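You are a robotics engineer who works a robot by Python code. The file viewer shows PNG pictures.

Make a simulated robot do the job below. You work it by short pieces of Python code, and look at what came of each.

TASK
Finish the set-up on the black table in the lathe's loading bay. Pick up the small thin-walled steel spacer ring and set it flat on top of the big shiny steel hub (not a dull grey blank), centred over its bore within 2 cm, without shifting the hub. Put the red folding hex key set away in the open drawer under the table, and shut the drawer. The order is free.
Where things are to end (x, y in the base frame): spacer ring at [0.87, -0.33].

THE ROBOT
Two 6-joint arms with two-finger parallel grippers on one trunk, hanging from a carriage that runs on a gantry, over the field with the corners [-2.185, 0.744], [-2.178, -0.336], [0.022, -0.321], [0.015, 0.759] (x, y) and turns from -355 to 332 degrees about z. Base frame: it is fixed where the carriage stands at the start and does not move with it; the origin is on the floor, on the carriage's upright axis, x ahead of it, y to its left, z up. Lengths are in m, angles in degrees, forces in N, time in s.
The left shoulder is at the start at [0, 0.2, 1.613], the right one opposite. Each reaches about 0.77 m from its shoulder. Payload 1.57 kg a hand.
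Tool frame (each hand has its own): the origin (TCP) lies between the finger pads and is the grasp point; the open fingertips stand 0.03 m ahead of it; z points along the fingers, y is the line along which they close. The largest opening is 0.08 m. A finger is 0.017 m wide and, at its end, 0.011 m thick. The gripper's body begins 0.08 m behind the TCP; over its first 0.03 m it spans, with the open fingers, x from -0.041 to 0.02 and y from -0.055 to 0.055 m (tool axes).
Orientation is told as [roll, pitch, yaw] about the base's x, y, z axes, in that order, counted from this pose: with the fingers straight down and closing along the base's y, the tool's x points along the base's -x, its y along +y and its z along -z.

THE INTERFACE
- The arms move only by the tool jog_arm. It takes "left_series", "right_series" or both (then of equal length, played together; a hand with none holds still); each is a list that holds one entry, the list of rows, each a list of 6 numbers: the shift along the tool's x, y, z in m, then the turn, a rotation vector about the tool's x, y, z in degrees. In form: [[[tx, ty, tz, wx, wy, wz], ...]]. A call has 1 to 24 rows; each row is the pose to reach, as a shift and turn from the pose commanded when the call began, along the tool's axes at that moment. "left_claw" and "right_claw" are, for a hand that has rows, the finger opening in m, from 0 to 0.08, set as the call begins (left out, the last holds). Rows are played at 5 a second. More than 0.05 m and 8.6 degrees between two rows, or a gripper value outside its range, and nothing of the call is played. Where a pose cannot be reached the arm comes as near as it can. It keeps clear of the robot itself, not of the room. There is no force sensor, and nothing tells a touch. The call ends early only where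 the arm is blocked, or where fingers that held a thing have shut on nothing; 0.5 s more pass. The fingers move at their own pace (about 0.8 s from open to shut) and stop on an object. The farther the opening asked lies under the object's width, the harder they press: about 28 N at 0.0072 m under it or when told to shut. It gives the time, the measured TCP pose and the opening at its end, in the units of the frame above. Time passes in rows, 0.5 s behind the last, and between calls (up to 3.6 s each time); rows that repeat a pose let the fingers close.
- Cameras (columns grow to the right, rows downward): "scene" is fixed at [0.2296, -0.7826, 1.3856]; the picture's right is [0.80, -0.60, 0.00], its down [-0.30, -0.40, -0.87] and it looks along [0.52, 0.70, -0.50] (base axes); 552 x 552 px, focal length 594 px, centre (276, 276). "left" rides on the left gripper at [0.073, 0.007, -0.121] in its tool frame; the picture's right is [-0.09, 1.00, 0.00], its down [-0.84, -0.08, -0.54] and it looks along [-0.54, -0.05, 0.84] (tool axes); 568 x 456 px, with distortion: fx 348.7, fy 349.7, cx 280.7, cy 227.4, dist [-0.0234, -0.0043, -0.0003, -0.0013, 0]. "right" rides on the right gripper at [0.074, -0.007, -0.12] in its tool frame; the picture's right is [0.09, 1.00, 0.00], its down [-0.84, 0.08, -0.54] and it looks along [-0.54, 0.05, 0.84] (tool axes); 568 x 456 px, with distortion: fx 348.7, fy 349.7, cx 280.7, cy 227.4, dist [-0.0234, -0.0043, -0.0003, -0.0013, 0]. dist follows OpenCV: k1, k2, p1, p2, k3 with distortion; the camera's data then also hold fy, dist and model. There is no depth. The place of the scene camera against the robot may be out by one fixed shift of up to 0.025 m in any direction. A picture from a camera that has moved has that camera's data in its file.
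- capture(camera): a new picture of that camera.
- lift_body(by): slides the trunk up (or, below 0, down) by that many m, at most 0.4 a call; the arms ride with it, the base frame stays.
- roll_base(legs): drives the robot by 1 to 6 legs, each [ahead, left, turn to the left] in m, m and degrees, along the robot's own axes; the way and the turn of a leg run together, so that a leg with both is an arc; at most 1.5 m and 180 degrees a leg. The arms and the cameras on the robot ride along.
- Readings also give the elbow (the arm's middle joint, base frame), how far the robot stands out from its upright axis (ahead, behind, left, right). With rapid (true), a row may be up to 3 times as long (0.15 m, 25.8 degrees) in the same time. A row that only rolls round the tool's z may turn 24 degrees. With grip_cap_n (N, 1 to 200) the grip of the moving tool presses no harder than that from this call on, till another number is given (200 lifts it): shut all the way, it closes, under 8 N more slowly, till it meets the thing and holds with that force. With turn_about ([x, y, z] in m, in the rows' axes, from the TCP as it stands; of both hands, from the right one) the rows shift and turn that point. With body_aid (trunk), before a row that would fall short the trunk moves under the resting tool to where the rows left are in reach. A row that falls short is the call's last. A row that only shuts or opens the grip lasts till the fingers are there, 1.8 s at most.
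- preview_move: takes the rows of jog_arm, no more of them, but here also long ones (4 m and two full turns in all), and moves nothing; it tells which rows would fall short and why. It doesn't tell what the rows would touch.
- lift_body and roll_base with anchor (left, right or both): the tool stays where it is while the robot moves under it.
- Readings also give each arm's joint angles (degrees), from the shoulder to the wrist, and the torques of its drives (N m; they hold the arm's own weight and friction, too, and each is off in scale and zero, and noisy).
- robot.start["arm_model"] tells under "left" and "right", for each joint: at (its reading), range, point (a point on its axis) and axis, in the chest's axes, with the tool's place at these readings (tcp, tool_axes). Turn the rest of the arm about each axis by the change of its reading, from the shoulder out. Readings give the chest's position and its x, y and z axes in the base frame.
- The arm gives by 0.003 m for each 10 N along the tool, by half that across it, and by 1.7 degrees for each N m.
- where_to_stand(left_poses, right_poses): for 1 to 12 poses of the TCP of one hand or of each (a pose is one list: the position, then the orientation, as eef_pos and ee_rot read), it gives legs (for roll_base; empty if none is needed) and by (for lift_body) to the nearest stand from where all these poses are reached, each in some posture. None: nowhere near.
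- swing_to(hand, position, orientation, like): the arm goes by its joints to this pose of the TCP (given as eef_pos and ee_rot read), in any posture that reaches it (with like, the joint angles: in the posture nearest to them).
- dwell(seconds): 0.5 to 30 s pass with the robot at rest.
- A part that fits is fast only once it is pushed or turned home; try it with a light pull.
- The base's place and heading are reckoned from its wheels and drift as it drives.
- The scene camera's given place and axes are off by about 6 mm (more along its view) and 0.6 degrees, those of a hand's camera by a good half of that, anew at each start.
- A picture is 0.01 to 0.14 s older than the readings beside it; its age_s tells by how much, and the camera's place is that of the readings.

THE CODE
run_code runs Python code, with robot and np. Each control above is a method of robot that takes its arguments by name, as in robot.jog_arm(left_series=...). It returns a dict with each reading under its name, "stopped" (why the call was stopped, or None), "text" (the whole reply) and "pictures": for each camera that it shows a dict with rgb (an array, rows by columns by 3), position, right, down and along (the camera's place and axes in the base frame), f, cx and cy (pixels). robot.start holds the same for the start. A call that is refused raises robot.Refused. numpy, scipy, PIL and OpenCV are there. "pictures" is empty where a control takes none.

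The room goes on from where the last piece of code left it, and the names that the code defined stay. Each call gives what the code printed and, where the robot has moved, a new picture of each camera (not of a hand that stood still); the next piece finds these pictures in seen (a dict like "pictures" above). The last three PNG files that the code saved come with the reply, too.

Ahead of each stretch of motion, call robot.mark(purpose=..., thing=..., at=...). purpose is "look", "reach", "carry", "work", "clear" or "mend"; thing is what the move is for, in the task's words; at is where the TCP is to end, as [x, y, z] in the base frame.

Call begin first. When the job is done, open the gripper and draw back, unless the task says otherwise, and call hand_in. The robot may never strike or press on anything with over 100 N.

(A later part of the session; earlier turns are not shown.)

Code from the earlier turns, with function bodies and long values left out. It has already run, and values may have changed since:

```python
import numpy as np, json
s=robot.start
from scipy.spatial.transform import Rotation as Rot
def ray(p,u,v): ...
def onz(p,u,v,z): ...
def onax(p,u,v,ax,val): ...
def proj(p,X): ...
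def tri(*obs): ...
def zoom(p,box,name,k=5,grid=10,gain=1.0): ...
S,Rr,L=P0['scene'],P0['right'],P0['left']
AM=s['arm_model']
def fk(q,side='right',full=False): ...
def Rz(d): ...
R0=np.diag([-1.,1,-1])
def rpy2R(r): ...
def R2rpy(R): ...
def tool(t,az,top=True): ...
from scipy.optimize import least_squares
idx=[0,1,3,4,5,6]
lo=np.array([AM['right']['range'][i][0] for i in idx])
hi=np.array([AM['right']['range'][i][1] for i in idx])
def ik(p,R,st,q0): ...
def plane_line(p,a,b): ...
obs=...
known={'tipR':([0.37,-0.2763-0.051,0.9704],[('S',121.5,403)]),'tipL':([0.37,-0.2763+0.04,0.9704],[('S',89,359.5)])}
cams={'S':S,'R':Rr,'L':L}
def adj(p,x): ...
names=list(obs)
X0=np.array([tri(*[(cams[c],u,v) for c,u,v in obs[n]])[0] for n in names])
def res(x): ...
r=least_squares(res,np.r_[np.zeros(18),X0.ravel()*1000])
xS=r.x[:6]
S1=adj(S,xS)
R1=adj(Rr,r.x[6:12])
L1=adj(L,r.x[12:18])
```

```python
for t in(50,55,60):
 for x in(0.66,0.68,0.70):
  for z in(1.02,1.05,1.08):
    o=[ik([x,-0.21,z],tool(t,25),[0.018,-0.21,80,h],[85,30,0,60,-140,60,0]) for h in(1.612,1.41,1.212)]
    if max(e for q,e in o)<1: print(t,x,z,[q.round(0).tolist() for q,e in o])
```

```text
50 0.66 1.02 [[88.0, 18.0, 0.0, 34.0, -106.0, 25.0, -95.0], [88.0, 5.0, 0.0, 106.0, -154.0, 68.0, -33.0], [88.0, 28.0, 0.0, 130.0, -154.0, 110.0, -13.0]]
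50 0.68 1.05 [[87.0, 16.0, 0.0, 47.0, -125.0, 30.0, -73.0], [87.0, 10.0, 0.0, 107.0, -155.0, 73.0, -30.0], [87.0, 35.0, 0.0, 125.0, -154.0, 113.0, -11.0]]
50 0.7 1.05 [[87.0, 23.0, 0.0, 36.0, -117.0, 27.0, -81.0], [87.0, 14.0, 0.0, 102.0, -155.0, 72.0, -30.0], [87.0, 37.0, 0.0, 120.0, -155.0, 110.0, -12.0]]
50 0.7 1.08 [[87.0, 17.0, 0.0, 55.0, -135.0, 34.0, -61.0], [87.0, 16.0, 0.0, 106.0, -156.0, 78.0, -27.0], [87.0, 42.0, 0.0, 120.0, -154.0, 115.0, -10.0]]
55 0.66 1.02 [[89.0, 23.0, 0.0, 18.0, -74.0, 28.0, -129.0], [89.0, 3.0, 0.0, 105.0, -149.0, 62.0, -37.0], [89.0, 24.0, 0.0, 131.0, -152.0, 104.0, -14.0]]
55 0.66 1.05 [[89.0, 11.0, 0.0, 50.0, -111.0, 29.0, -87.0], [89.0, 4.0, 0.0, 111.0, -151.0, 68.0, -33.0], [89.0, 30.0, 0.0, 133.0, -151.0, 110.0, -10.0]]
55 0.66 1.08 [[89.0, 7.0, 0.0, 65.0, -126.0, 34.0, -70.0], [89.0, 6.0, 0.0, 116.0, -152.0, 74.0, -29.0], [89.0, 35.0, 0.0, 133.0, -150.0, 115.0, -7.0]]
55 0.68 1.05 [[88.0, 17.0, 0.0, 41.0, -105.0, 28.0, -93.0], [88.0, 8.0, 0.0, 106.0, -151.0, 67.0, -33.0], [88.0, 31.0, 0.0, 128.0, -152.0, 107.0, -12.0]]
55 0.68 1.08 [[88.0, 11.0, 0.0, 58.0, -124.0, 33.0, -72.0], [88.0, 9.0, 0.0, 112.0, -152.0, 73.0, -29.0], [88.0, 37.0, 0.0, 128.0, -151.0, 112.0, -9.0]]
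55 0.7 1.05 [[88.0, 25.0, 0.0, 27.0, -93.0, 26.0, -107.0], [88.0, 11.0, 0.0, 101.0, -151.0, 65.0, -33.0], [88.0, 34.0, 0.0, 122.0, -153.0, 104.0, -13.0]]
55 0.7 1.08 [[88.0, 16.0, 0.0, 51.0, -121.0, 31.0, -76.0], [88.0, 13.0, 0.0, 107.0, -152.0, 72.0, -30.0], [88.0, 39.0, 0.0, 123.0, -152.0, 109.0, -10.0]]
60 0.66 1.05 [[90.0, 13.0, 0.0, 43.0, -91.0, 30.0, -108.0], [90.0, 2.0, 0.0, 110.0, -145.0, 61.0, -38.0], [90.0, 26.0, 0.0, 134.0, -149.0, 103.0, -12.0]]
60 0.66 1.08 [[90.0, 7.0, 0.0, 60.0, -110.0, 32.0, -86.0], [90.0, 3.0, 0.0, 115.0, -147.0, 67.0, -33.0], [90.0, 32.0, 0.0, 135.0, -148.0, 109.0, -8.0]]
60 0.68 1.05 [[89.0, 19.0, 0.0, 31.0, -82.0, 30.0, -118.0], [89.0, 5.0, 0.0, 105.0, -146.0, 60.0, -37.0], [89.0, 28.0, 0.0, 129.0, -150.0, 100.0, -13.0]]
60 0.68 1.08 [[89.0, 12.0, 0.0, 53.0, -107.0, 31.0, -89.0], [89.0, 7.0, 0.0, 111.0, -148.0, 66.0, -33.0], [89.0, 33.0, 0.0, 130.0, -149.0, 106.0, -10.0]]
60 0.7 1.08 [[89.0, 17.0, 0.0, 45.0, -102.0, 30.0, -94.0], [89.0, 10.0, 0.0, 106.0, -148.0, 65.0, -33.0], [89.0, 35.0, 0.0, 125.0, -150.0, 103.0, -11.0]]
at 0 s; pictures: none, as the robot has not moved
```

```python
th=np.radians(80.1)
V=np.array([[np.sin(th),-(1-np.cos(th))],[1-np.cos(th),np.sin(th)]])/th
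a,l=np.linalg.solve(V,[0.017,-0.21])
st=[0.018,-0.21,80,1.612]
qpre,e=ik([0.68,-0.21,1.04],tool(50,25),st,[85,30,0,60,-140,60,0])
for u in np.linspace(0,1,9):
    q=np.array(s['right_joint angles'])*(1-u)+qpre*u;T,A=fk(q);print(Rz(80)@T+[0.018,-0.21,1.612])
robot.mark(purpose='reach',thing='spacer ring',at=[0.84,-0.183,0.9])
r=robot.roll_base(legs=[[float(a),float(l),80.1]])
print(r['text'])
```

```text
[0.3544 0.1066 0.999 ]
[0.4636 0.0903 1.001 ]
[0.5573 0.0602 1.0161]
[0.6303 0.0211 1.0376]
[ 0.6806 -0.0224  1.0583]
[ 0.7089 -0.0673  1.0717]
[ 0.7173 -0.113   1.0736]
[ 0.7074 -0.1601  1.0624]
[ 0.68 -0.21  1.04]
time: 3.9
left_eef_pos: [-0.1442, 0.0478, 1.0]
left_ee_rot: [0.0, -28.7, 80.1]
left_width: 0.0798
left_joint angles: [0.0, -21.9, 0.0, 89.0, 0.0, -38.3, 0.0]
left_joint torques: [0.3, 0.63, -0.11, 3.66, -0.03, 0.48, 0.02]
left_elbow: [-0.1956, -0.2585, 1.3168]
right_eef_pos: [0.3502, 0.1059, 0.9997]
right_ee_rot: [0.0, 0.0, 80.2]
right_width: 0.0803
right_joint angles: [11.7, 35.9, 0.0, 19.1, 0.0, -55.0, -11.7]
right_joint torques: [1.82, 10.74, 0.58, 3.58, -0.12, -0.03, -0.32]
right_elbow: [0.2831, -0.0554, 1.3865]
trunk travel left (down, up): [-0.612, 0.024]
robot x, y, heading: [0.0181, -0.2134, 80.1]
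stands out: [0.415, 0.141, 0.263, 0.331]
chest position: [0.015, -0.2118, 1.6138]
chest axes: [[0.1706, 0.9853, 0.0], [-0.9853, 0.1706, 0.0], [0.0, 0.0, 1.0]]
at 4 s; pictures: scene, right, left
```

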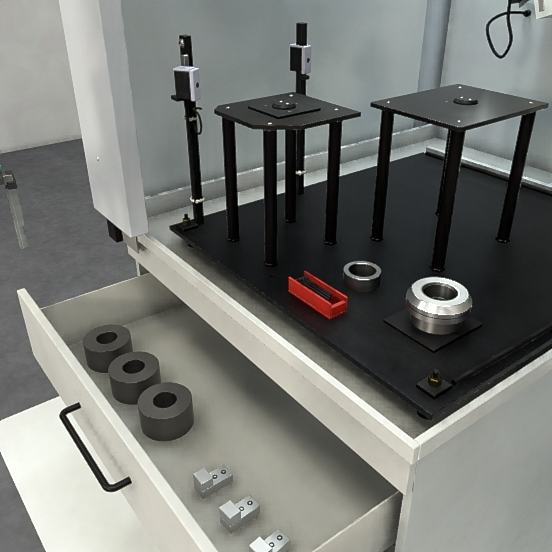

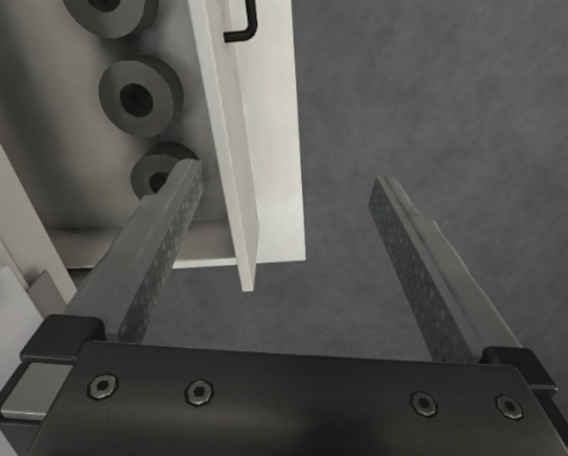

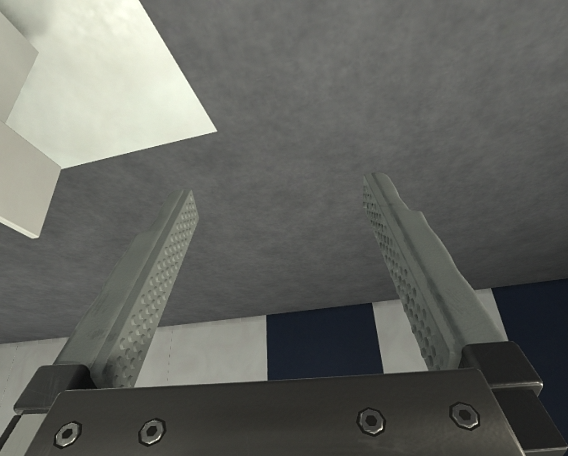

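```python
def stand(r):
    c=r['chest position'];ax=r['chest axes'][0]
    return [c[0],c[1],np.degrees(np.arctan2(ax[1],ax[0])),c[2]]
st=stand(r);print(st)
pts_tool=np.array([[0,.051,.03],[0,-.051,.03],[.1,.02,-.12],[.1,-.035,-.12],[-.041,.055,-.08],[-.041,-.055,-.08],[.02,.055,-.08],[.02,-.055,-.08]])
for p,t,az in [([0.68,-0.21,1.04],50,25),([0.66,-0.21,1.02],50,25),([0.66,-0.24,1.02],50,25),([0.66,-0.25,1.03],50,25)]:
    qpre,e=ik(p,tool(t,az),st,[85,30,0,60,-140,60,0]);q2,e2=ik(p,tool(t,az),st[:3]+[1.213],[85,30,0,60,-140,60,0])
    dm=[]
    for u in np.linspace(0,1,21):
        q=np.array(r['right_joint angles'])*(1-u)+qpre*u;T,A=fk(q)
        W=(Rz(st[2])@(T[:,None]+A@pts_tool.T)).T+[st[0],st[1],st[3]]
        dm.append(np.hypot(0.745-W[:,0],np.maximum(0,-0.055-W[:,1])).min())
    print(p,qpre.round(0),round(e,1),q2.round(0),round(e2,1),min(dm))
```

```text
[0.015, -0.2118, np.float64(80.17689925838253), 1.6138]
[0.68, -0.21, 1.04] [  87.   20.    0.   37. -114.   26.  -85.] 0.0 [  87.   34.    0.  124. -154.  111.  -12.] 0.0 0.004495154368044374
[0.66, -0.21, 1.02] [  87.   20.    0.   30. -101.   25. -100.] 0.0 [  87.   28.    0.  129. -154.  110.  -13.] 0.0 0.0249519957538602
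[0.66, -0.24, 1.02] [  93.   23.    0.   25.  -98.   28. -107.] 0.0 [  93.   29.    0.  128. -150.  110.  -15.] 0.0 0.019300320355340572
[0.66, -0.25, 1.03] [  95.   19.    0.   36. -110.   32.  -95.] 0.0 [  95.   31.    0.  127. -148.  112.  -15.] 0.0 0.004268068608198727
at 4 s; pictures: none, as the robot has not moved
```

```python
for t in(50,55):
 for x in(0.62,0.63,0.64):
  for z in(1.0,1.02):
   for y in(-0.21,):
    p=[x,y,z];az=25
    qpre,e=ik(p,tool(t,az),st,[85,30,0,60,-140,60,0]);q2,e2=ik(p,tool(t,az),st[:3]+[1.213],[85,30,0,60,-140,60,0])
    dm=[]
    for u in np.linspace(0,1,21):
        q=np.array(r['right_joint angles'])*(1-u)+qpre*u;T,A=fk(q)
        W=(Rz(st[2])@(T[:,None]+A@pts_tool.T)).T+[st[0],st[1],st[3]]
        dm.append(np.hypot(0.745-W[:,0],np.maximum(0,-0.055-W[:,1])).min())
    print(t,p,qpre.round(0),round(e,1),q2.round(0),round(e2,1),round(min(dm),3))
```

```text
50 [0.62, -0.21, 1.0] [  89.   13.    0.   35.  -97.   25. -106.] 0.0 [  89.   20.    0.  138. -153.  111.  -13.] 0.0 0.05
50 [0.62, -0.21, 1.02] [  89.    8.    0.   50. -116.   28.  -84.] 0.0 [  89.   24.    0.  139. -152.  115.  -10.] 0.4 0.035
50 [0.63, -0.21, 1.0] [  88.   17.    0.   28.  -90.   25. -113.] 0.0 [  88.   21.    0.  135. -154.  109.  -13.] 0.0 0.051
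50 [0.63, -0.21, 1.02] [  88.   10.    0.   46. -114.   27.  -86.] 0.0 [  88.   25.    0.  136. -153.  114.  -11.] 0.0 0.032
50 [0.64, -0.21, 1.0] [  88.   24.    0.   14.  -76.   25. -128.] 1.2 [  88.   22.    0.  133. -154.  108.  -14.] 0.0 0.059
50 [0.64, -0.21, 1.02] [  88.   13.    0.   42. -111.   26.  -89.] 0.0 [  88.   26.    0.  134. -153.  112.  -12.] 0.0 0.028
55 [0.62, -0.21, 1.0] [  90.   21.    0.   14.  -65.   31. -141.] 0.7 [  90.   16.    0.  139. -151.  103.  -15.] 0.0 0.076
55 [0.62, -0.21, 1.02] [  90.    9.    0.   43.  -95.   28. -106.] 0.0 [  90.   20.    0.  140. -150.  108.  -12.] 0.0 0.047
55 [0.63, -0.21, 1.0] [  89.   22.    0.   14.  -65.   29. -139.] 4.4 [  90.   17.    0.  137. -152.  102.  -15.] 0.0 0.071
55 [0.63, -0.21, 1.02] [  90.   12.    0.   39.  -92.   28. -109.] 0.0 [  90.   21.    0.  138. -151.  107.  -12.] 0.0 0.044
55 [0.64, -0.21, 1.0] [  88.   23.    0.   14.  -67.   28. -137.] 8.2 [  89.   18.    0.  134. -152.  101.  -15.] 0.0 0.066
55 [0.64, -0.21, 1.02] [  89.   15.    0.   33.  -87.   27. -114.] 0.0 [  89.   22.    0.  136. -151.  106.  -13.] 0.0 0.043
at 4 s; pictures: none, as the robot has not moved
```

```python
p=[0.62,-0.21,1.0];Rt=tool(50,25)
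qpre,e=ik(p,Rt,st,[85,30,0,60,-140,60,0])
r=robot.swing_to(hand='right',position=p,orientation=R2rpy(Rt).tolist(),like=qpre.tolist())
print(r['text'])
if r['stopped'] is None and abs(r['right_joint angles'][4]-qpre[4])<25:
    r=robot.lift_body(by=-0.4,anchor='right')
    print(r['text'])
```

```text
time: 6.6
left_eef_pos: [-0.1442, 0.0478, 1.0]
left_ee_rot: [0.0, -28.7, 80.1]
left_width: 0.0798
left_joint angles: [0.0, -21.9, 0.0, 89.0, 0.0, -38.4, 0.0]
left_joint torques: [0.4, -0.03, -0.17, 3.68, 0.0, 0.63, -0.01]
left_elbow: [-0.1956, -0.2585, 1.3168]
right_eef_pos: [0.6199, -0.2103, 0.9998]
right_ee_rot: [0.2, 50.3, -154.7]
right_width: 0.0803
right_joint angles: [88.7, 13.5, 0.0, 34.2, -95.9, 25.3, -106.7]
right_joint torques: [1.48, 7.86, 0.52, 3.55, 0.25, 0.1, -0.31]
right_elbow: [0.3136, -0.2608, 1.3259]
trunk travel left (down, up): [-0.612, 0.024]
robot x, y, heading: [0.0181, -0.2135, 80.1]
stands out: [0.292, 0.141, 0.263, 0.649]
chest position: [0.0151, -0.2119, 1.6138]
chest axes: [[0.1704, 0.9854, 0.0], [-0.9854, 0.1704, 0.0], [0.0, 0.0, 1.0]]
time: 13.0
left_eef_pos: [-0.1432, 0.048, 0.5994]
left_ee_rot: [0.0, -28.7, 80.1]
left_width: 0.0798
left_joint angles: [-0.2, -22.0, 0.0, 88.9, -0.1, -38.3, 0.2]
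left_joint torques: [0.41, 0.78, -0.12, 3.45, -0.02, 0.62, -0.01]
left_elbow: [-0.1945, -0.2571, 0.9202]
right_eef_pos: [0.6203, -0.2105, 1.0004]
right_ee_rot: [0.0, 50.2, -155.0]
right_width: 0.0803
right_joint angles: [88.6, 19.8, 0.0, 137.7, -153.2, 110.2, -13.0]
right_joint torques: [1.71, 7.85, 0.54, 3.12, 0.01, -0.93, -0.34]
right_elbow: [0.3418, -0.265, 0.9395]
trunk travel left (down, up): [-0.212, 0.424]
robot x, y, heading: [0.0181, -0.2135, 80.1]
stands out: [0.292, 0.141, 0.263, 0.649]
chest position: [0.0143, -0.2114, 1.2138]
chest axes: [[0.1705, 0.9854, 0.0], [-0.9854, 0.1705, 0.0], [0.0, 0.0, 1.0]]
at 13 s; pictures: scene, right, left
```

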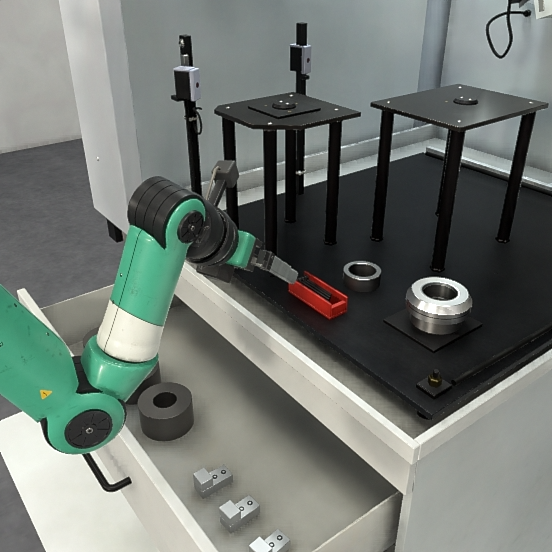

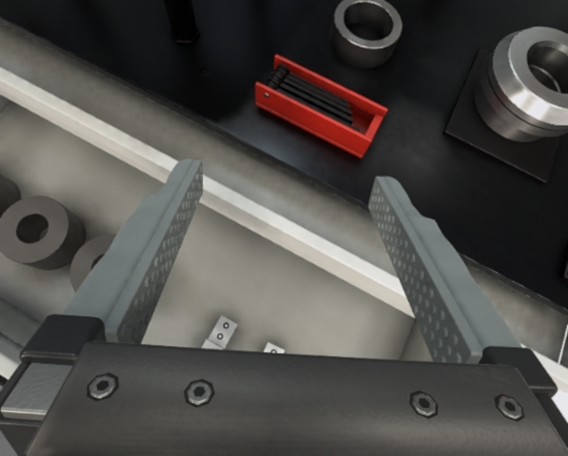

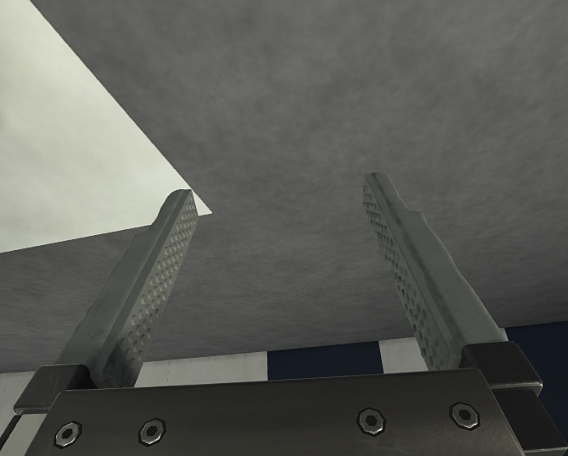

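```python
A1=seen['right'];SA=seen['scene'];rA=r
print({k:v for k,v in A1.items() if k!='rgb'}); print({k:v for k,v in SA.items() if k!='rgb'})
zoom(A1,(240,0,420,170),'a.png',6,10,1.4)
zoom(A1,(420,10,568,200),'b.png',5,10,1.4)
zoom(SA,(120,140,320,310),'c.png',5,10,1.4)
```

```text
{'position': array([ 0.5767, -0.2229,  1.1363]), 'right': array([ 0.4735, -0.8777,  0.0738]), 'down': array([-0.8296, -0.4727, -0.2972]), 'along': array([ 0.2958,  0.0795, -0.952 ]), 'f': 348.7, 'cx': 280.7, 'cy': 227.4, 'fy': 349.7, 'dist': array([-0.0234, -0.0043, -0.0003, -0.0013,  0.    ]), 'model': 'radial', 'age_s': 0.026}
{'position': array([ 0.2296, -0.7826,  1.3856]), 'right': array([ 0.8036, -0.5952,  0.    ]), 'down': array([-0.2979, -0.4022, -0.8657]), 'along': array([ 0.5153,  0.6957, -0.5005]), 'f': 593.7, 'cx': 276.0, 'cy': 276.0, 'age_s': 0.089}
at 13 s; pictures: a.png, b.png, c.png
```

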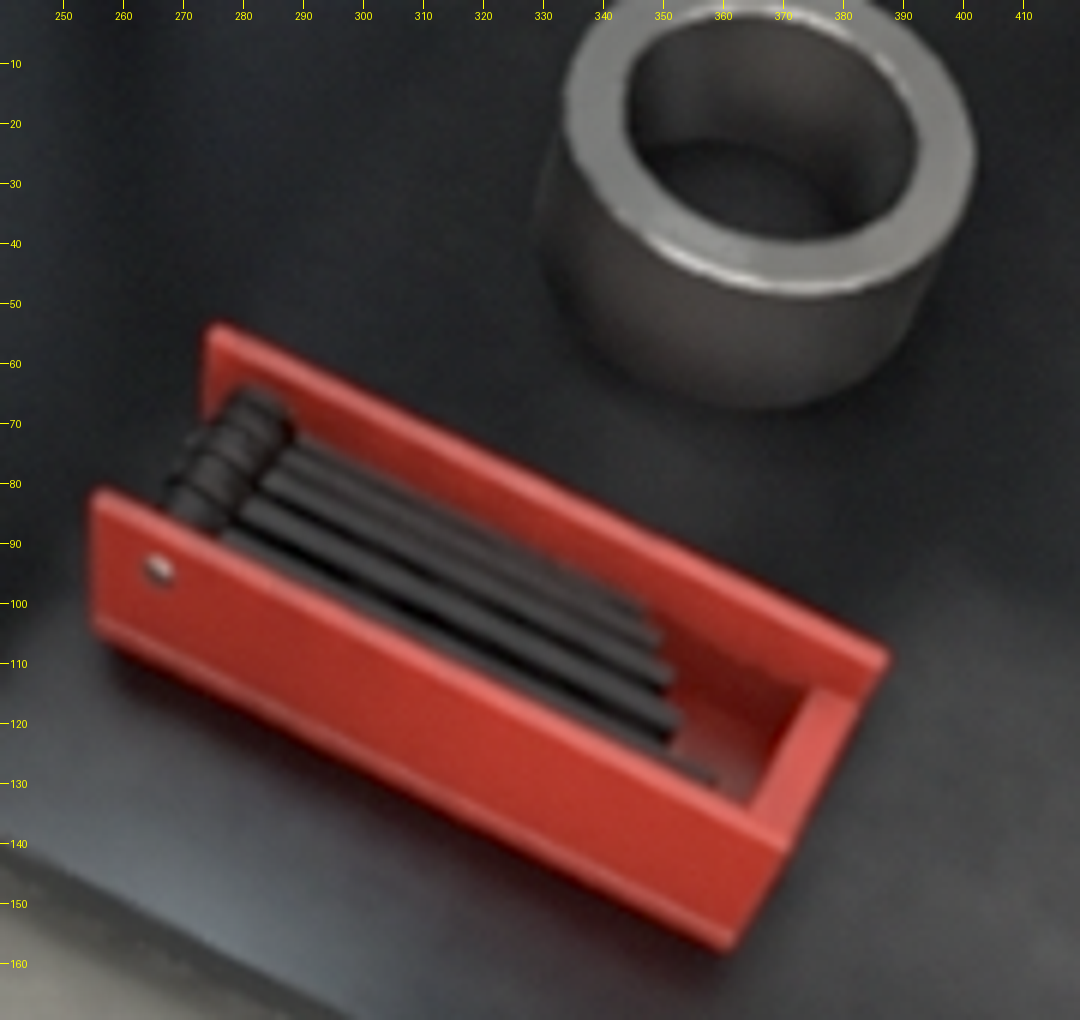

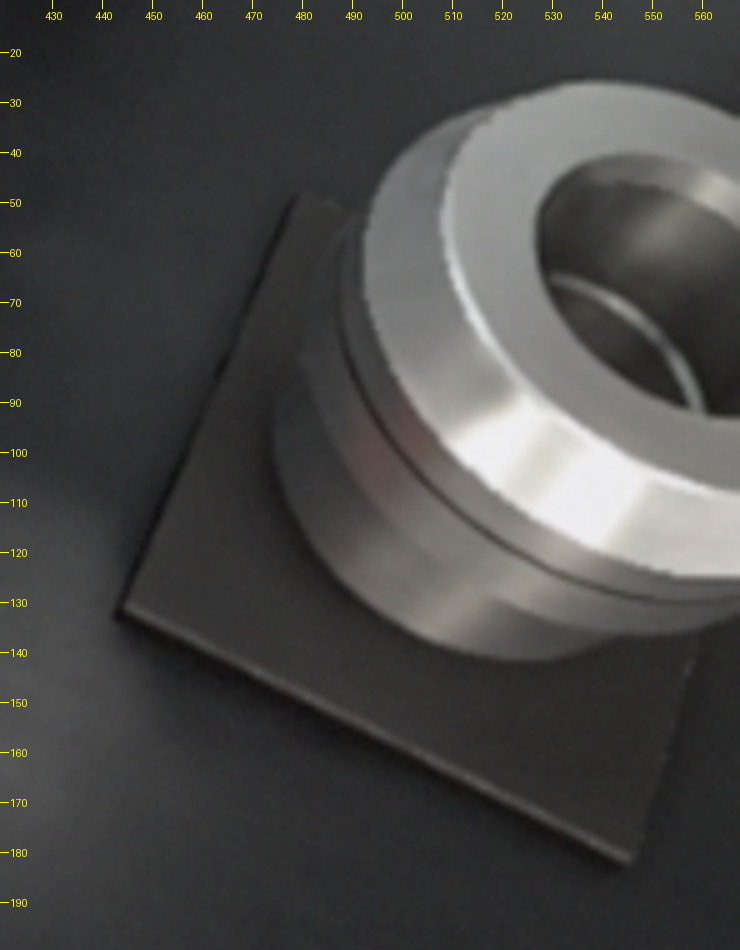

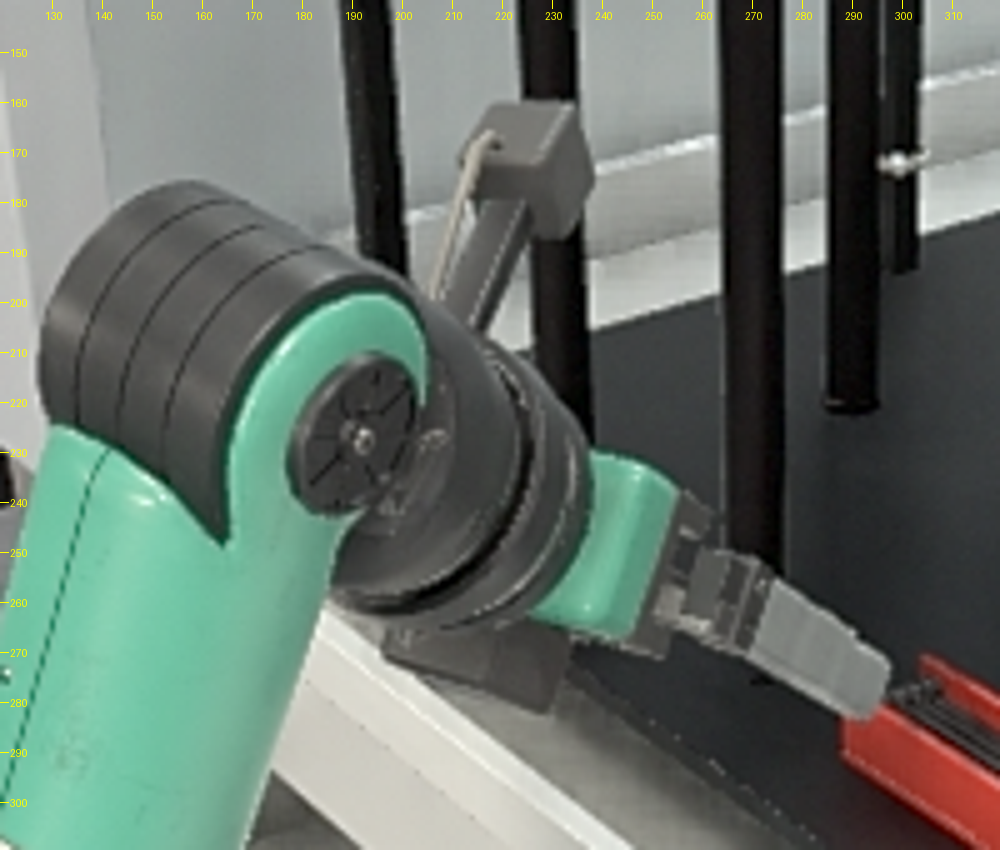

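```python
pairs={'kTNL':((287.6,276.2),(254.5,82.5)),'kTNR':((330.7,304.5),(370.5,141.5)),'kTFR':((347.6,296.3),(388,108.8)),'kTFL':((305,269.5),(275.7,53)),
'kBNL':((287.6,290.6),(255,105)),'kBNR':((329.5,319.3),(361,158.5)),'ring':((362,269.8),(368,20.3)),'pl1':((383,319.3),(444,131)),'pl':((433.5,350.5),(546,181.5)),'p1':((270.5,263),(187,37)),'j1a':((222.8,471.3),(226.5,325.5)),'b2':((133.5,366),(32,228))}
for n,(a,b) in pairs.items(): print(n,tri((S1,*a),(A1,*b)))
def circ(p,uv,z):
    P=np.array([onz(p,u,v,z)[:2] for u,v in uv])
    c=np.linalg.lstsq(np.c_[2*P,np.ones(len(P))],(P**2).sum(1),rcond=None)[0]
    rr=np.sqrt(c[2]+c[0]**2+c[1]**2)
    return c[:2].round(4),round(rr,4),round(np.std(np.linalg.norm(P-c[:2],axis=1)),4)
for z in(0.895,0.9):
    print(circ(A1,[(333.5,17),(341.5,0),(385,0),(402.2,25),(373,49),(347,41),(393,42)],z))
for z in(0.925,0.93):
    print(circ(A1,[(526.5,56),(546,40),(567,45.5),(566,93),(540,84),(530,71)],z),circ(A1,[(508,53),(540,26),(567,33),(567,108),(527,90),(513,73)],z))
```

```text
kTNL (array([ 0.7386, -0.1275,  0.9049]), [0.0051, 0.0051])
kTNR (array([ 0.7407, -0.2302,  0.9026]), [0.0044, 0.0044])
kTFR (array([ 0.7735, -0.2308,  0.9055]), [0.0042, 0.0042])
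kTFL (array([ 0.772 , -0.1293,  0.9072]), [0.0044, 0.0044])
kBNL (array([ 0.7386, -0.128 ,  0.8775]), [0.005, 0.005])
kBNR (array([ 0.7402, -0.2305,  0.8761]), [0.0047, 0.0047])
ring (array([ 0.851 , -0.1802,  0.9038]), [0.0042, 0.0042])
pl1 (array([ 0.7993, -0.2837,  0.882 ]), [0.0046, 0.0046])
pl (array([ 0.8007, -0.3805,  0.8818]), [0.0048, 0.0048])
p1 (array([ 0.7665, -0.0417,  0.8823]), [0.005, 0.005])
j1a (array([ 0.5674, -0.1788,  0.6107]), [0.0044, 0.0044])
b2 (array([0.5515, 0.1312, 0.6393]), [0.0028, 0.0028])
(array([ 0.868 , -0.1781]), np.float64(0.0329), np.float64(0.0006))
(array([ 0.8619, -0.179 ]), np.float64(0.0322), np.float64(0.0006))
(array([ 0.879 , -0.3388]), np.float64(0.0276), np.float64(0.0007)) (array([ 0.879 , -0.3374]), np.float64(0.0422), np.float64(0.0004))
(array([ 0.8719, -0.3361]), np.float64(0.0269), np.float64(0.0007)) (array([ 0.8718, -0.3346]), np.float64(0.0412), np.float64(0.0004))
at 13 s; pictures: none, as the robot has not moved
```

```python
from scipy.spatial.transform import Slerp
from scipy.ndimage import gaussian_filter1d
cmd=[np.array(r['right_eef_pos']),rpy2R(r['right_ee_rot'])]
def plan(wps,v=0.03,w=6.0,smooth=0.012,start=None):
    c=start or cmd
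    Ps=np.array([c[0]]+[np.array(p,float) for p,_ in wps]);Rs=Rot.from_matrix([c[1]]+[R for _,R in wps])
    seg=[max(np.linalg.norm(Ps[i+1]-Ps[i])/v,np.degrees((Rs[i].inv()*Rs[i+1]).magnitude())/w,1e-3) for i in range(len(wps))]
    k=np.r_[0,np.cumsum(seg)];N=600;u=np.linspace(0,k[-1],N)
    P=np.array([np.interp(u,k,Ps[:,j]) for j in range(3)]).T
    if len(wps)>1 and smooth:
        sg=smooth/v/k[-1]*N;Pp=np.r_[2*P[0]-P[:0:-1],P,2*P[-1]-P[-2::-1]]
        P=gaussian_filter1d(Pp,sg,axis=0)[N-1:2*N-1]
    n=int(np.ceil(k[-1]+1.5));sp=np.ones(n);sp[0]=.55;sp[-1]=.3
    if n>3: sp[-2]=.7
    uu=np.clip(np.cumsum(sp)/sp.sum()*k[-1],0,k[-1]);sl=Slerp(k,Rs)
    return [(np.array([np.interp(x,u,P[:,j]) for j in range(3)]),sl(x).as_matrix()) for x in uu]
def rows_of(poses):
    return [[*map(float,cmd[1].T@(p-cmd[0])),*map(float,np.degrees(Rot.from_matrix(cmd[1].T@R).as_rotvec()))] for p,R in poses]
def check(poses,q=None,show=True):
    q=r['right_joint angles'] if q is None else q;st=stand(r);out=[]
    for p,R in poses:
        q,e=ik(p,R,st,q);out.append(np.r_[p,q[idx].round(0),round(e,1)])
    if show: print(np.array(out))
    return np.array(out)
def play(poses,claw=None,**kw):
    global r,cmd
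    a=dict(right_series=[rows_of(poses)],**kw)
    if claw is not None: a['right_claw']=claw
    r=robot.jog_arm(**a)
    cmd=[poses[-1][0].copy(),poses[-1][1].copy()]
    print('stopped',r['stopped'],'t',r['time'],'cmd',cmd[0],R2rpy(cmd[1]),'\n meas',r['right_eef_pos'],r['right_ee_rot'],'w',r['right_width'],'\n q',r['right_joint angles'],'tq',r['right_joint torques'],'chest',r['chest position'])
    return r
np.set_printoptions(linewidth=160)
ps=plan([([0.815,-0.197,0.965],tool(42,28))])
o=check(ps);pv=robot.preview_move(right_series=[rows_of(ps)]);print(pv['text'])
if o[:,-1].max()<1:
    robot.mark(purpose='reach',thing='spacer ring',at=[0.848,-0.186,0.903])
    play(ps)
```

```text
[[   0.6345   -0.2095    0.9978   88.       21.      134.     -154.      109.      -14.        0.    ]
 [   0.6603   -0.2077    0.9931   87.       25.      127.     -155.      106.      -16.        0.    ]
 [   0.6861   -0.2059    0.9884   86.       28.      119.     -157.      103.      -17.        0.    ]
 [   0.7118   -0.2042    0.9838   85.       31.      111.     -158.      100.      -19.        0.    ]
 [   0.7376   -0.2024    0.9791   84.       35.      102.     -158.       96.      -20.        0.    ]
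 [   0.7634   -0.2006    0.9744   84.       39.       93.     -159.       93.      -22.        0.    ]
 [   0.7892   -0.1988    0.9697   83.       44.       83.     -160.       88.      -24.        0.    ]
 [   0.8073   -0.1975    0.9664   83.       48.       75.     -160.       85.      -26.        0.    ]
 [   0.815    -0.197     0.965    83.       49.       71.     -160.       83.      -26.        0.    ]]
every row is in reach
stopped None t 15.2 cmd [ 0.815 -0.197  0.965] [   0.   42. -152.] 
 meas [0.814, -0.1949, 0.9628] [-0.1, 41.9, -152.1] w 0.0803 
 q [82.6, 49.3, 0.0, 71.0, -160.1, 83.1, -26.1] tq [1.27, 15.24, 0.6, 4.98, 0.05, -0.75, -0.32] chest [0.0142, -0.2114, 1.2139]
at 15 s; pictures: scene, right
```

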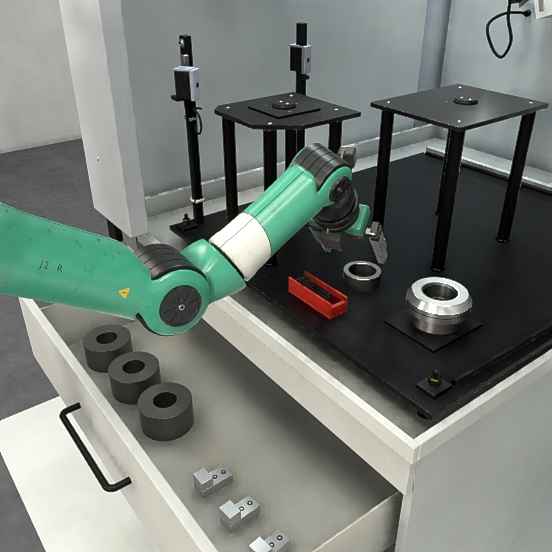

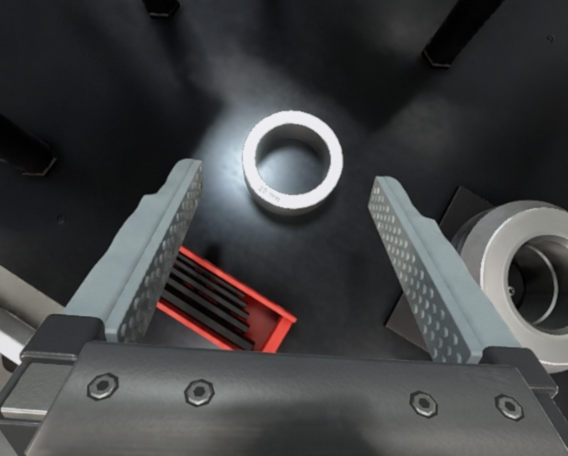

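```python
A2=seen['right'];SB=seen['scene']
c=robot.capture(camera='right');print(c['text']);A2=c['pictures']['right']
print({k:v for k,v in A2.items() if k!='rgb'})
zoom(A2,(160,90,410,240),'a.png',5,10,1.0)
zoom(A2,(250,170,568,380),'b.png',4,10,1.4)
zoom(SB,(280,130,420,300),'c.png',6,10,1.4)
```

```text
taken
{'position': array([ 0.7885, -0.2014,  1.104 ]), 'right': array([ 0.5272, -0.8475,  0.0611]), 'down': array([-0.8337, -0.5299, -0.1555]), 'along': array([ 0.1642,  0.0311, -0.986 ]), 'f': 348.7, 'cx': 280.7, 'cy': 227.4, 'fy': 349.7, 'dist': array([-0.0234, -0.0043, -0.0003, -0.0013,  0.    ]), 'model': 'radial', 'age_s': 0.046}
at 15 s; pictures: a.png, b.png, c.png
```

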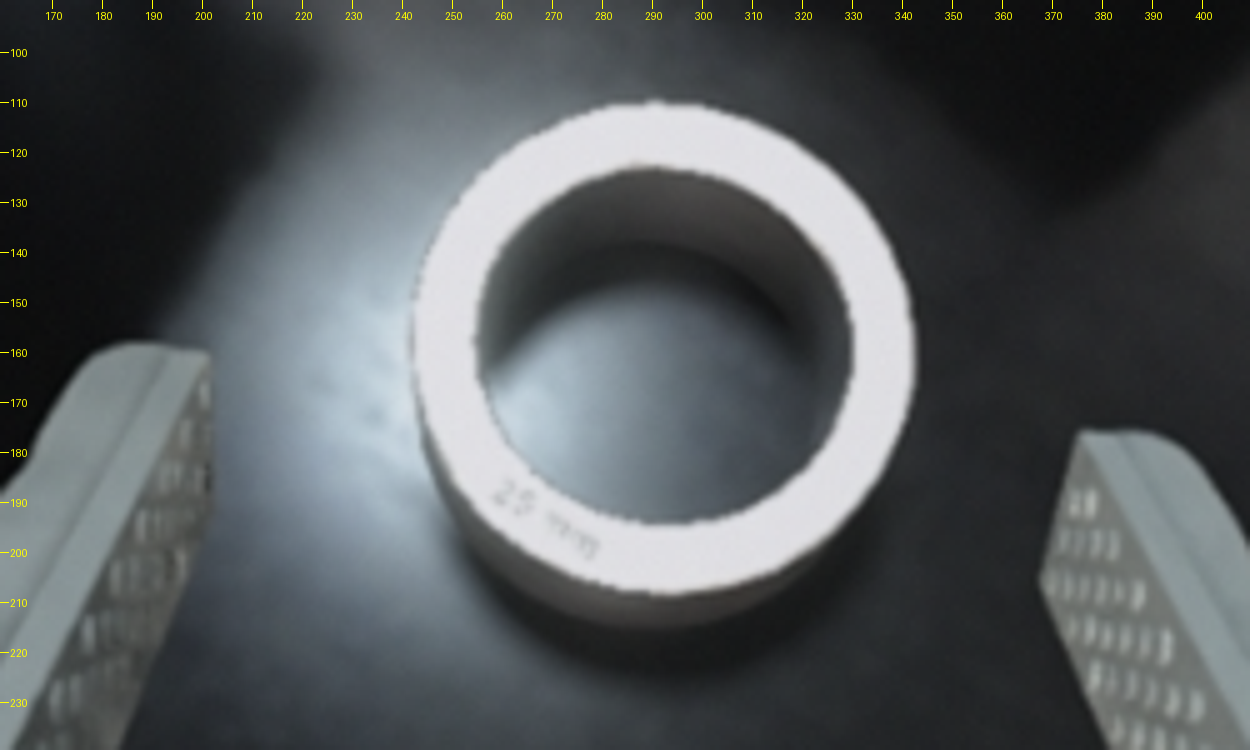

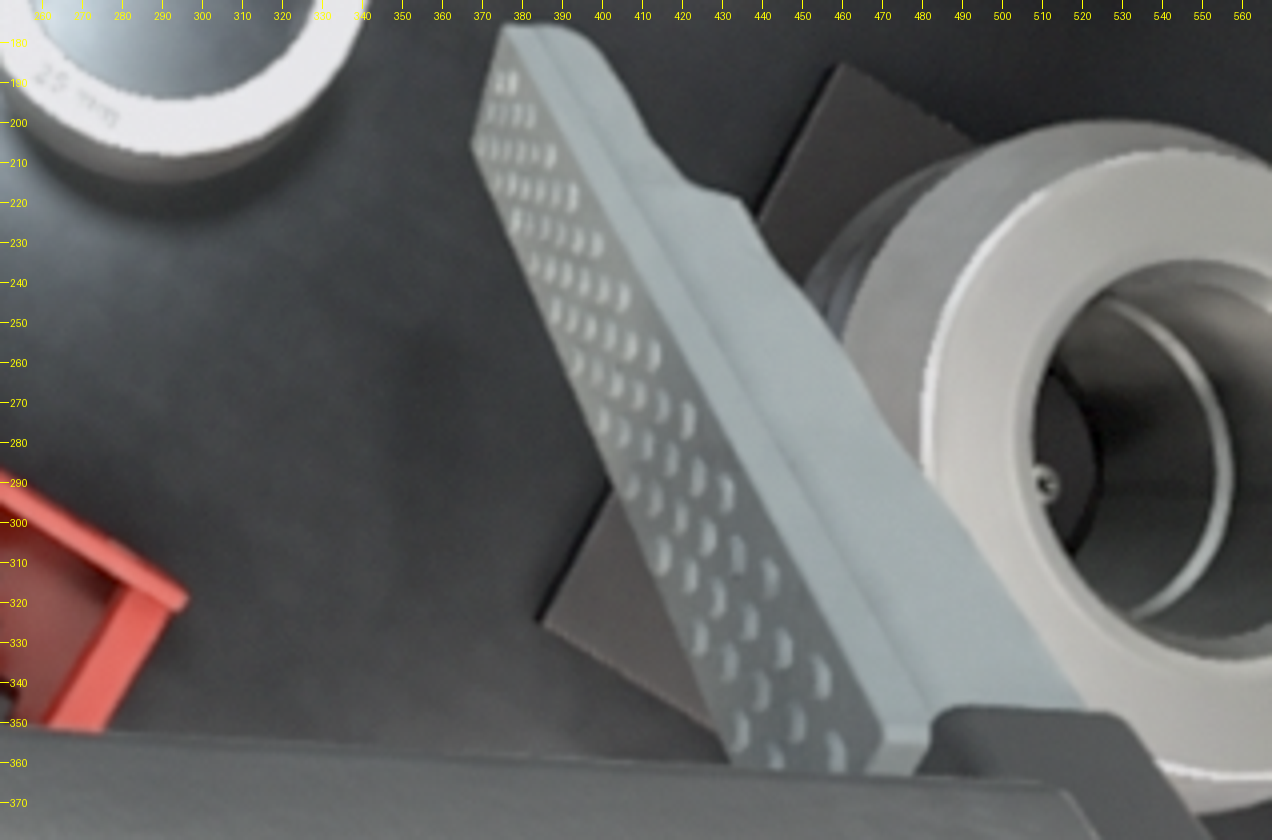

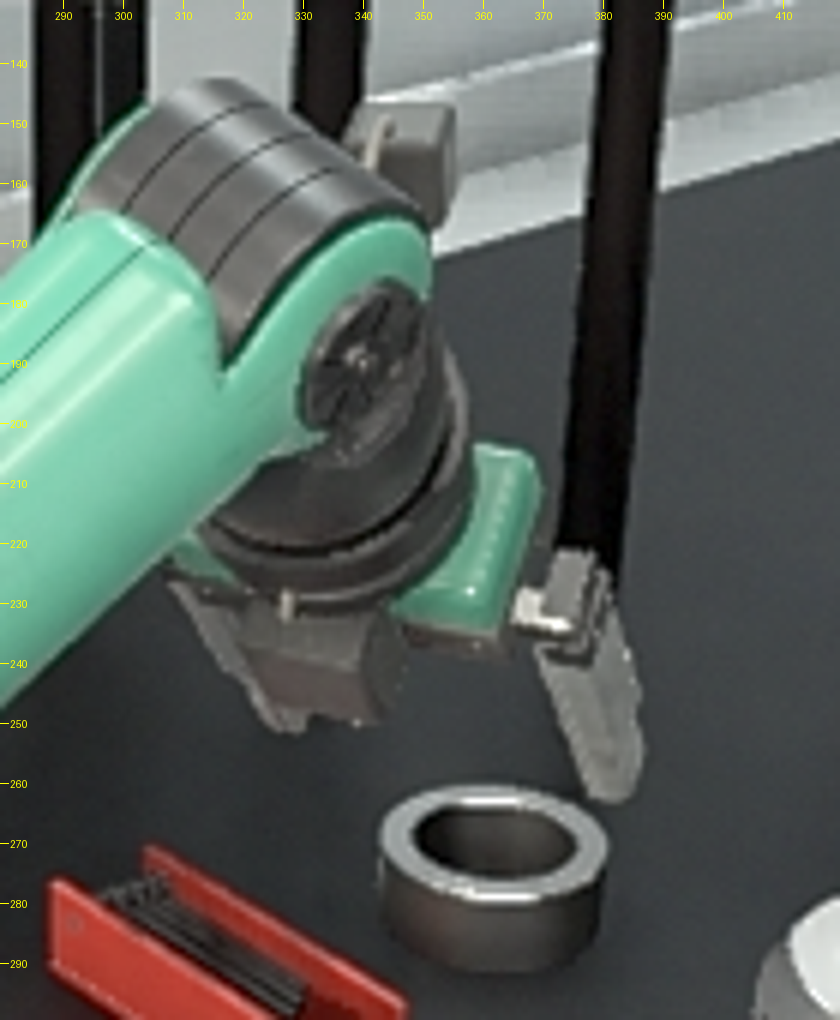

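```python
r1o=[(333.5,17),(341.5,0),(385,0),(402.2,25),(373,49),(347,41),(393,42)]
r1i=[(343.5,17),(364,1.5),(392.5,24),(372,39.7),(351,33),(384,8.5)]
r2o=[(242,158),(291,110),(342.5,161),(293,208.5),(257,123.5),(327,125),(329,193),(257,193.5)]
r2i=[(254.5,158),(291,122.7),(330,160),(293,194.3),(265,133),(319,184.5)]
h1i=[(526.5,56),(546,40),(567,45.5),(566,93),(540,84),(530,71)]
h1o=[(508,53),(540,26),(567,33),(567,108),(527,90),(513,73)]
h2i=[(503,278),(548,234),(567,237.5),(559,334.5),(522,321),(515,247.5)]
h2o=[(480,277),(543,206.5),(567,210),(560,364),(540,361.5),(498,226)]
for z in np.arange(0.892,0.905,0.003): print(round(z,3),circ(A1,r1o,z),circ(A2,r2o,z),circ(A1,r1i,z),circ(A2,r2i,z))
for z in np.arange(0.922,0.935,0.003): print(round(z,3),circ(A1,h1o,z),circ(A2,h2o,z),circ(A1,h1i,z),circ(A2,h2i,z))
print(tri((A1,388,108.8),(A2,297,319)),tri((A1,444,131),(A2,384.5,325)),tri((A1,479.5,47.5),(A2,459.5,185)))
Rm=rpy2R(r['right_ee_rot']);pm=np.array(r['right_eef_pos'])
for x in(.0085,-.0085):
  for y in(-.04,.04): print(x,y,proj(A2,pm+Rm@[x,y,.03]))
print(proj(S1,pm+Rm@[0,.046,.03]),proj(S1,np.array(rA['right_eef_pos'])+rpy2R(rA['right_ee_rot'])@[0,.046,.03]))
```

```text
0.892 (array([ 0.8716, -0.1775]), np.float64(0.0333), np.float64(0.0006)) (array([ 0.8659, -0.1775]), np.float64(0.0324), np.float64(0.0002)) (array([ 0.8718, -0.1776]), np.float64(0.0236), np.float64(0.0003)) (array([ 0.8659, -0.1774]), np.float64(0.024), np.float64(0.0001))
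0.895 (array([ 0.868 , -0.1781]), np.float64(0.0329), np.float64(0.0006)) (array([ 0.8648, -0.1779]), np.float64(0.032), np.float64(0.0002)) (array([ 0.8682, -0.1782]), np.float64(0.0233), np.float64(0.0003)) (array([ 0.8648, -0.1778]), np.float64(0.0237), np.float64(0.0001))
0.898 (array([ 0.8644, -0.1786]), np.float64(0.0325), np.float64(0.0006)) (array([ 0.8637, -0.1782]), np.float64(0.0315), np.float64(0.0002)) (array([ 0.8646, -0.1787]), np.float64(0.023), np.float64(0.0003)) (array([ 0.8637, -0.1781]), np.float64(0.0234), np.float64(0.0001))
0.901 (array([ 0.8607, -0.1792]), np.float64(0.0321), np.float64(0.0006)) (array([ 0.8626, -0.1785]), np.float64(0.0311), np.float64(0.0002)) (array([ 0.8609, -0.1793]), np.float64(0.0227), np.float64(0.0003)) (array([ 0.8626, -0.1784]), np.float64(0.023), np.float64(0.0001))
0.904 (array([ 0.8571, -0.1797]), np.float64(0.0317), np.float64(0.0006)) (array([ 0.8615, -0.1789]), np.float64(0.0306), np.float64(0.0002)) (array([ 0.8573, -0.1798]), np.float64(0.0224), np.float64(0.0003)) (array([ 0.8615, -0.1788]), np.float64(0.0227), np.float64(0.0001))
0.922 (array([ 0.8833, -0.339 ]), np.float64(0.0428), np.float64(0.0004)) (array([ 0.8737, -0.3397]), np.float64(0.0432), np.float64(0.0001)) (array([ 0.8833, -0.3404]), np.float64(0.028), np.float64(0.0007)) (array([ 0.8728, -0.3385]), np.float64(0.0279), np.float64(0.0004))
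0.925 (array([ 0.879 , -0.3374]), np.float64(0.0422), np.float64(0.0004)) (array([ 0.8723, -0.3375]), np.float64(0.0425), np.float64(0.0001)) (array([ 0.879 , -0.3388]), np.float64(0.0276), np.float64(0.0007)) (array([ 0.8714, -0.3362]), np.float64(0.0274), np.float64(0.0004))
0.928 (array([ 0.8747, -0.3357]), np.float64(0.0416), np.float64(0.0004)) (array([ 0.8709, -0.3352]), np.float64(0.0418), np.float64(0.0001)) (array([ 0.8747, -0.3372]), np.float64(0.0272), np.float64(0.0007)) (array([ 0.87 , -0.334]), np.float64(0.027), np.float64(0.0004))
0.931 (array([ 0.8704, -0.3341]), np.float64(0.041), np.float64(0.0004)) (array([ 0.8695, -0.3329]), np.float64(0.0411), np.float64(0.0001)) (array([ 0.8704, -0.3355]), np.float64(0.0268), np.float64(0.0007)) (array([ 0.8686, -0.3317]), np.float64(0.0265), np.float64(0.0004))
0.934 (array([ 0.8661, -0.3325]), np.float64(0.0404), np.float64(0.0004)) (array([ 0.8681, -0.3306]), np.float64(0.0404), np.float64(0.0001)) (array([ 0.8661, -0.3339]), np.float64(0.0264), np.float64(0.0007)) (array([ 0.8673, -0.3295]), np.float64(0.0261), np.float64(0.0004))
(array([ 0.7826, -0.2312,  0.9012]), [0.0005, 0.0005]) (array([ 0.8083, -0.2852,  0.8782]), [0.0008, 0.0008]) (array([ 0.9178, -0.2843,  0.88  ]), [0.0008, 0.0008])
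0.0085 -0.04 [195.3063 164.5054]
0.0085 0.04 [364.1312 179.067 ]
-0.0085 -0.04 [196.6465 196.8421]
-0.0085 0.04 [356.7121 209.8735]
[386.3698 258.3305] [296.8739 276.3113]
at 15 s; pictures: none, as the robot has not moved
```

```python
def hadj(p,x):
    p=dict(p);B=np.array([p['right'],p['down'],p['along']]).T
    p['position']=np.array(p['position'])+B@x[:3]/1000
    B2=B@Rot.from_rotvec(np.radians(x[3:6])).as_matrix()
    p['right'],p['down'],p['along']=B2.T
    return p
pmA,RmA=np.array(rA['right_eef_pos']),rpy2R(rA['right_ee_rot']);pmB,RmB=pm.copy(),Rm.copy()
tips=[((.0085,-1),(201.5,160)),((-.0085,-1),(202,191)),((.0085,1),(375.5,175.5)),((-.0085,1),(367.5,206))]
ob={n:[('S',*a),('A1',*b)] for n,(a,b) in pairs.items() if n not in('ring','p1')}
ob['kTFR'].append(('A2',297,319));ob['pl1'].append(('A2',384.5,325));ob['pl3']=[('A1',479.5,47.5),('A2',459.5,185)]
nm=list(ob);cc={'S':S1,'A1':A1,'A2':A2}
X0=np.array([tri(*[(cc[c],u,v) for c,u,v in ob[n]])[0] for n in nm])
rSi=[(348.3,269),(375.7,270.5),(362,275.8),(361,263.8)]
hSi=[(421.5,289),(457.5,293),(443,299.8),(436,281.7)]
hSo=[(411,288),(468,295),(434,276),(446,306.3)]
def res(x):
    C={'S':adj(S,x[:6]),'A1':hadj(A1,x[6:12]),'A2':hadj(A2,x[6:12])};rr=[]
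    g=x[12]/1000;ring=x[13:18]/1000;hub=x[18:23]/1000;X=x[23:].reshape(-1,3)/1000
    for n,P in zip(nm,X):
        for c,u,v in ob[n]: rr+=list((proj(C[c],P)-[u,v])/1.0)
    for (tx,sy),uv in tips: rr+=list((proj(C['A2'],pmB+RmB@[tx,sy*(.04015+g),.03])-uv)/1.2)
    for cen,rad,c,uv in [(ring,ring[3],'A2',r2o),(ring,ring[4],'A2',r2i),(ring,ring[4],'A1',r1i),(ring,ring[4],'S',rSi),(hub,hub[3],'A1',h1o),(hub,hub[3],'A2',h2o),(hub,hub[4],'A1',h1i),(hub,hub[4],'A2',h2i),(hub,hub[4],'S',hSi),(hub,hub[3],'S',hSo)]:
        rr+=[(np.linalg.norm(onz(C[c],u,v,cen[2])[:2]-cen[:2])-rad)/0.0013 for u,v in uv]
    rr+=list((proj(C['S'],pmB+RmB@[0,.046,.03])-[383,258.5])/2.5)+list((proj(C['S'],pmA+RmA@[0,.046,.03])-[294.5,277])/2.5)
    rr+=list((x[:6]-xS)/[8,8,5,.3,.3,.6])+list(x[6:12]/[2.5,2.5,3.5,.3,.3,.3])+[x[12]/0.7]
    return np.array(rr)
sol=least_squares(res,np.r_[xS,np.zeros(7),863,-178,899,31,23,870,-333,931,41,26,X0.ravel()*1000]);x=sol.x
print(sol.cost,x[:6],x[6:12],x[12],'\nring',x[13:18],'hub',x[18:23])
for n,P in zip(nm,x[23:].reshape(-1,3)/1000): print(n,P)
xH=x[6:12].copy();S2=adj(S,x[:6]);ringC=x[13:16]/1000;hubC=x[18:21]/1000;PT=dict(zip(nm,x[23:].reshape(-1,3)/1000))
print(np.sqrt(np.diag(np.linalg.inv(sol.jac.T@sol.jac)))[6:23])
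```

```text
13.902955355538621 [-1.6793 -9.8744 -1.0652  0.2228  0.0443  0.1806] [-3.184   1.3762  2.2832 -0.1642 -0.2635 -0.1779] 0.5400001042992 
ring [ 859.8594 -175.3849  895.4512   31.4325   22.7362] hub [ 866.4305 -330.1314  927.7439   41.1659   26.3738]
kTNL [ 0.7422 -0.1239  0.8999]
kTNR [ 0.7445 -0.228   0.897 ]
kTFR [ 0.7792 -0.2282  0.8984]
kTFL [ 0.7775 -0.1242  0.9001]
kBNL [ 0.7413 -0.125   0.8729]
kBNR [ 0.7436 -0.2284  0.8708]
pl1 [ 0.805  -0.2819  0.8752]
pl [ 0.8058 -0.3805  0.8759]
j1a [ 0.5667 -0.1783  0.6099]
b2 [0.5486 0.1235 0.648 ]
pl3 [ 0.9144 -0.2807  0.8765]
[0.6206 0.697  1.8369 0.201  0.1877 0.1481 0.4678 0.8404 0.5611 1.8508 0.494  0.3365 0.8363 0.8984 1.7741 0.3766 0.3592]
at 15 s; pictures: none, as the robot has not moved
```

```python
def sync():
    global cmd
    cmd=[np.array(r['right_eef_pos']),cmd[1]]
def hz(az): return np.array([np.cos(np.radians(az)),np.sin(np.radians(az)),0])
sync()
g=np.r_[ringC[:2],0.903]-0.012*hz(28)
robot.mark(purpose='reach',thing='spacer ring',at=g.tolist())
ps=plan([(g,tool(42,28))],v=0.02);o=check(ps);play(ps)
A3=robot.capture(camera='right')['pictures']['right'];zoom(A3,(150,70,430,300),'a.png',4,10)
zoom(robot.capture(camera='scene')['pictures']['scene'],(290,190,430,330),'b.png',7,10,1.4)
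```

```text
[[   0.8183   -0.1932    0.9556   82.       49.       69.     -160.       81.      -27.        0.    ]
 [   0.826    -0.1902    0.9424   82.       50.       64.     -160.       77.      -28.        0.    ]
 [   0.8338   -0.1871    0.9293   82.       51.       58.     -160.       72.      -29.        0.    ]
 [   0.8415   -0.1841    0.9161   81.       53.       51.     -159.       67.      -31.        0.    ]
 [   0.8469   -0.1819    0.9069   81.       54.       46.     -159.       64.      -32.        0.    ]
 [   0.8493   -0.181     0.903    81.       55.       43.     -159.       62.      -33.        0.    ]]
stopped None t 17.0 cmd [ 0.8493 -0.181   0.903 ] [   0.   42. -152.] 
 meas [0.8486, -0.1807, 0.9037] [0.0, 42.0, -152.1] w 0.0803 
 q [80.9, 55.2, 0.0, 43.6, -158.8, 62.2, -32.3] tq [1.62, 15.32, 0.56, 5.57, 0.08, -0.58, -0.24] chest [0.0143, -0.2114, 1.2139]
at 17 s; pictures: scene, right, a.png, b.png
```

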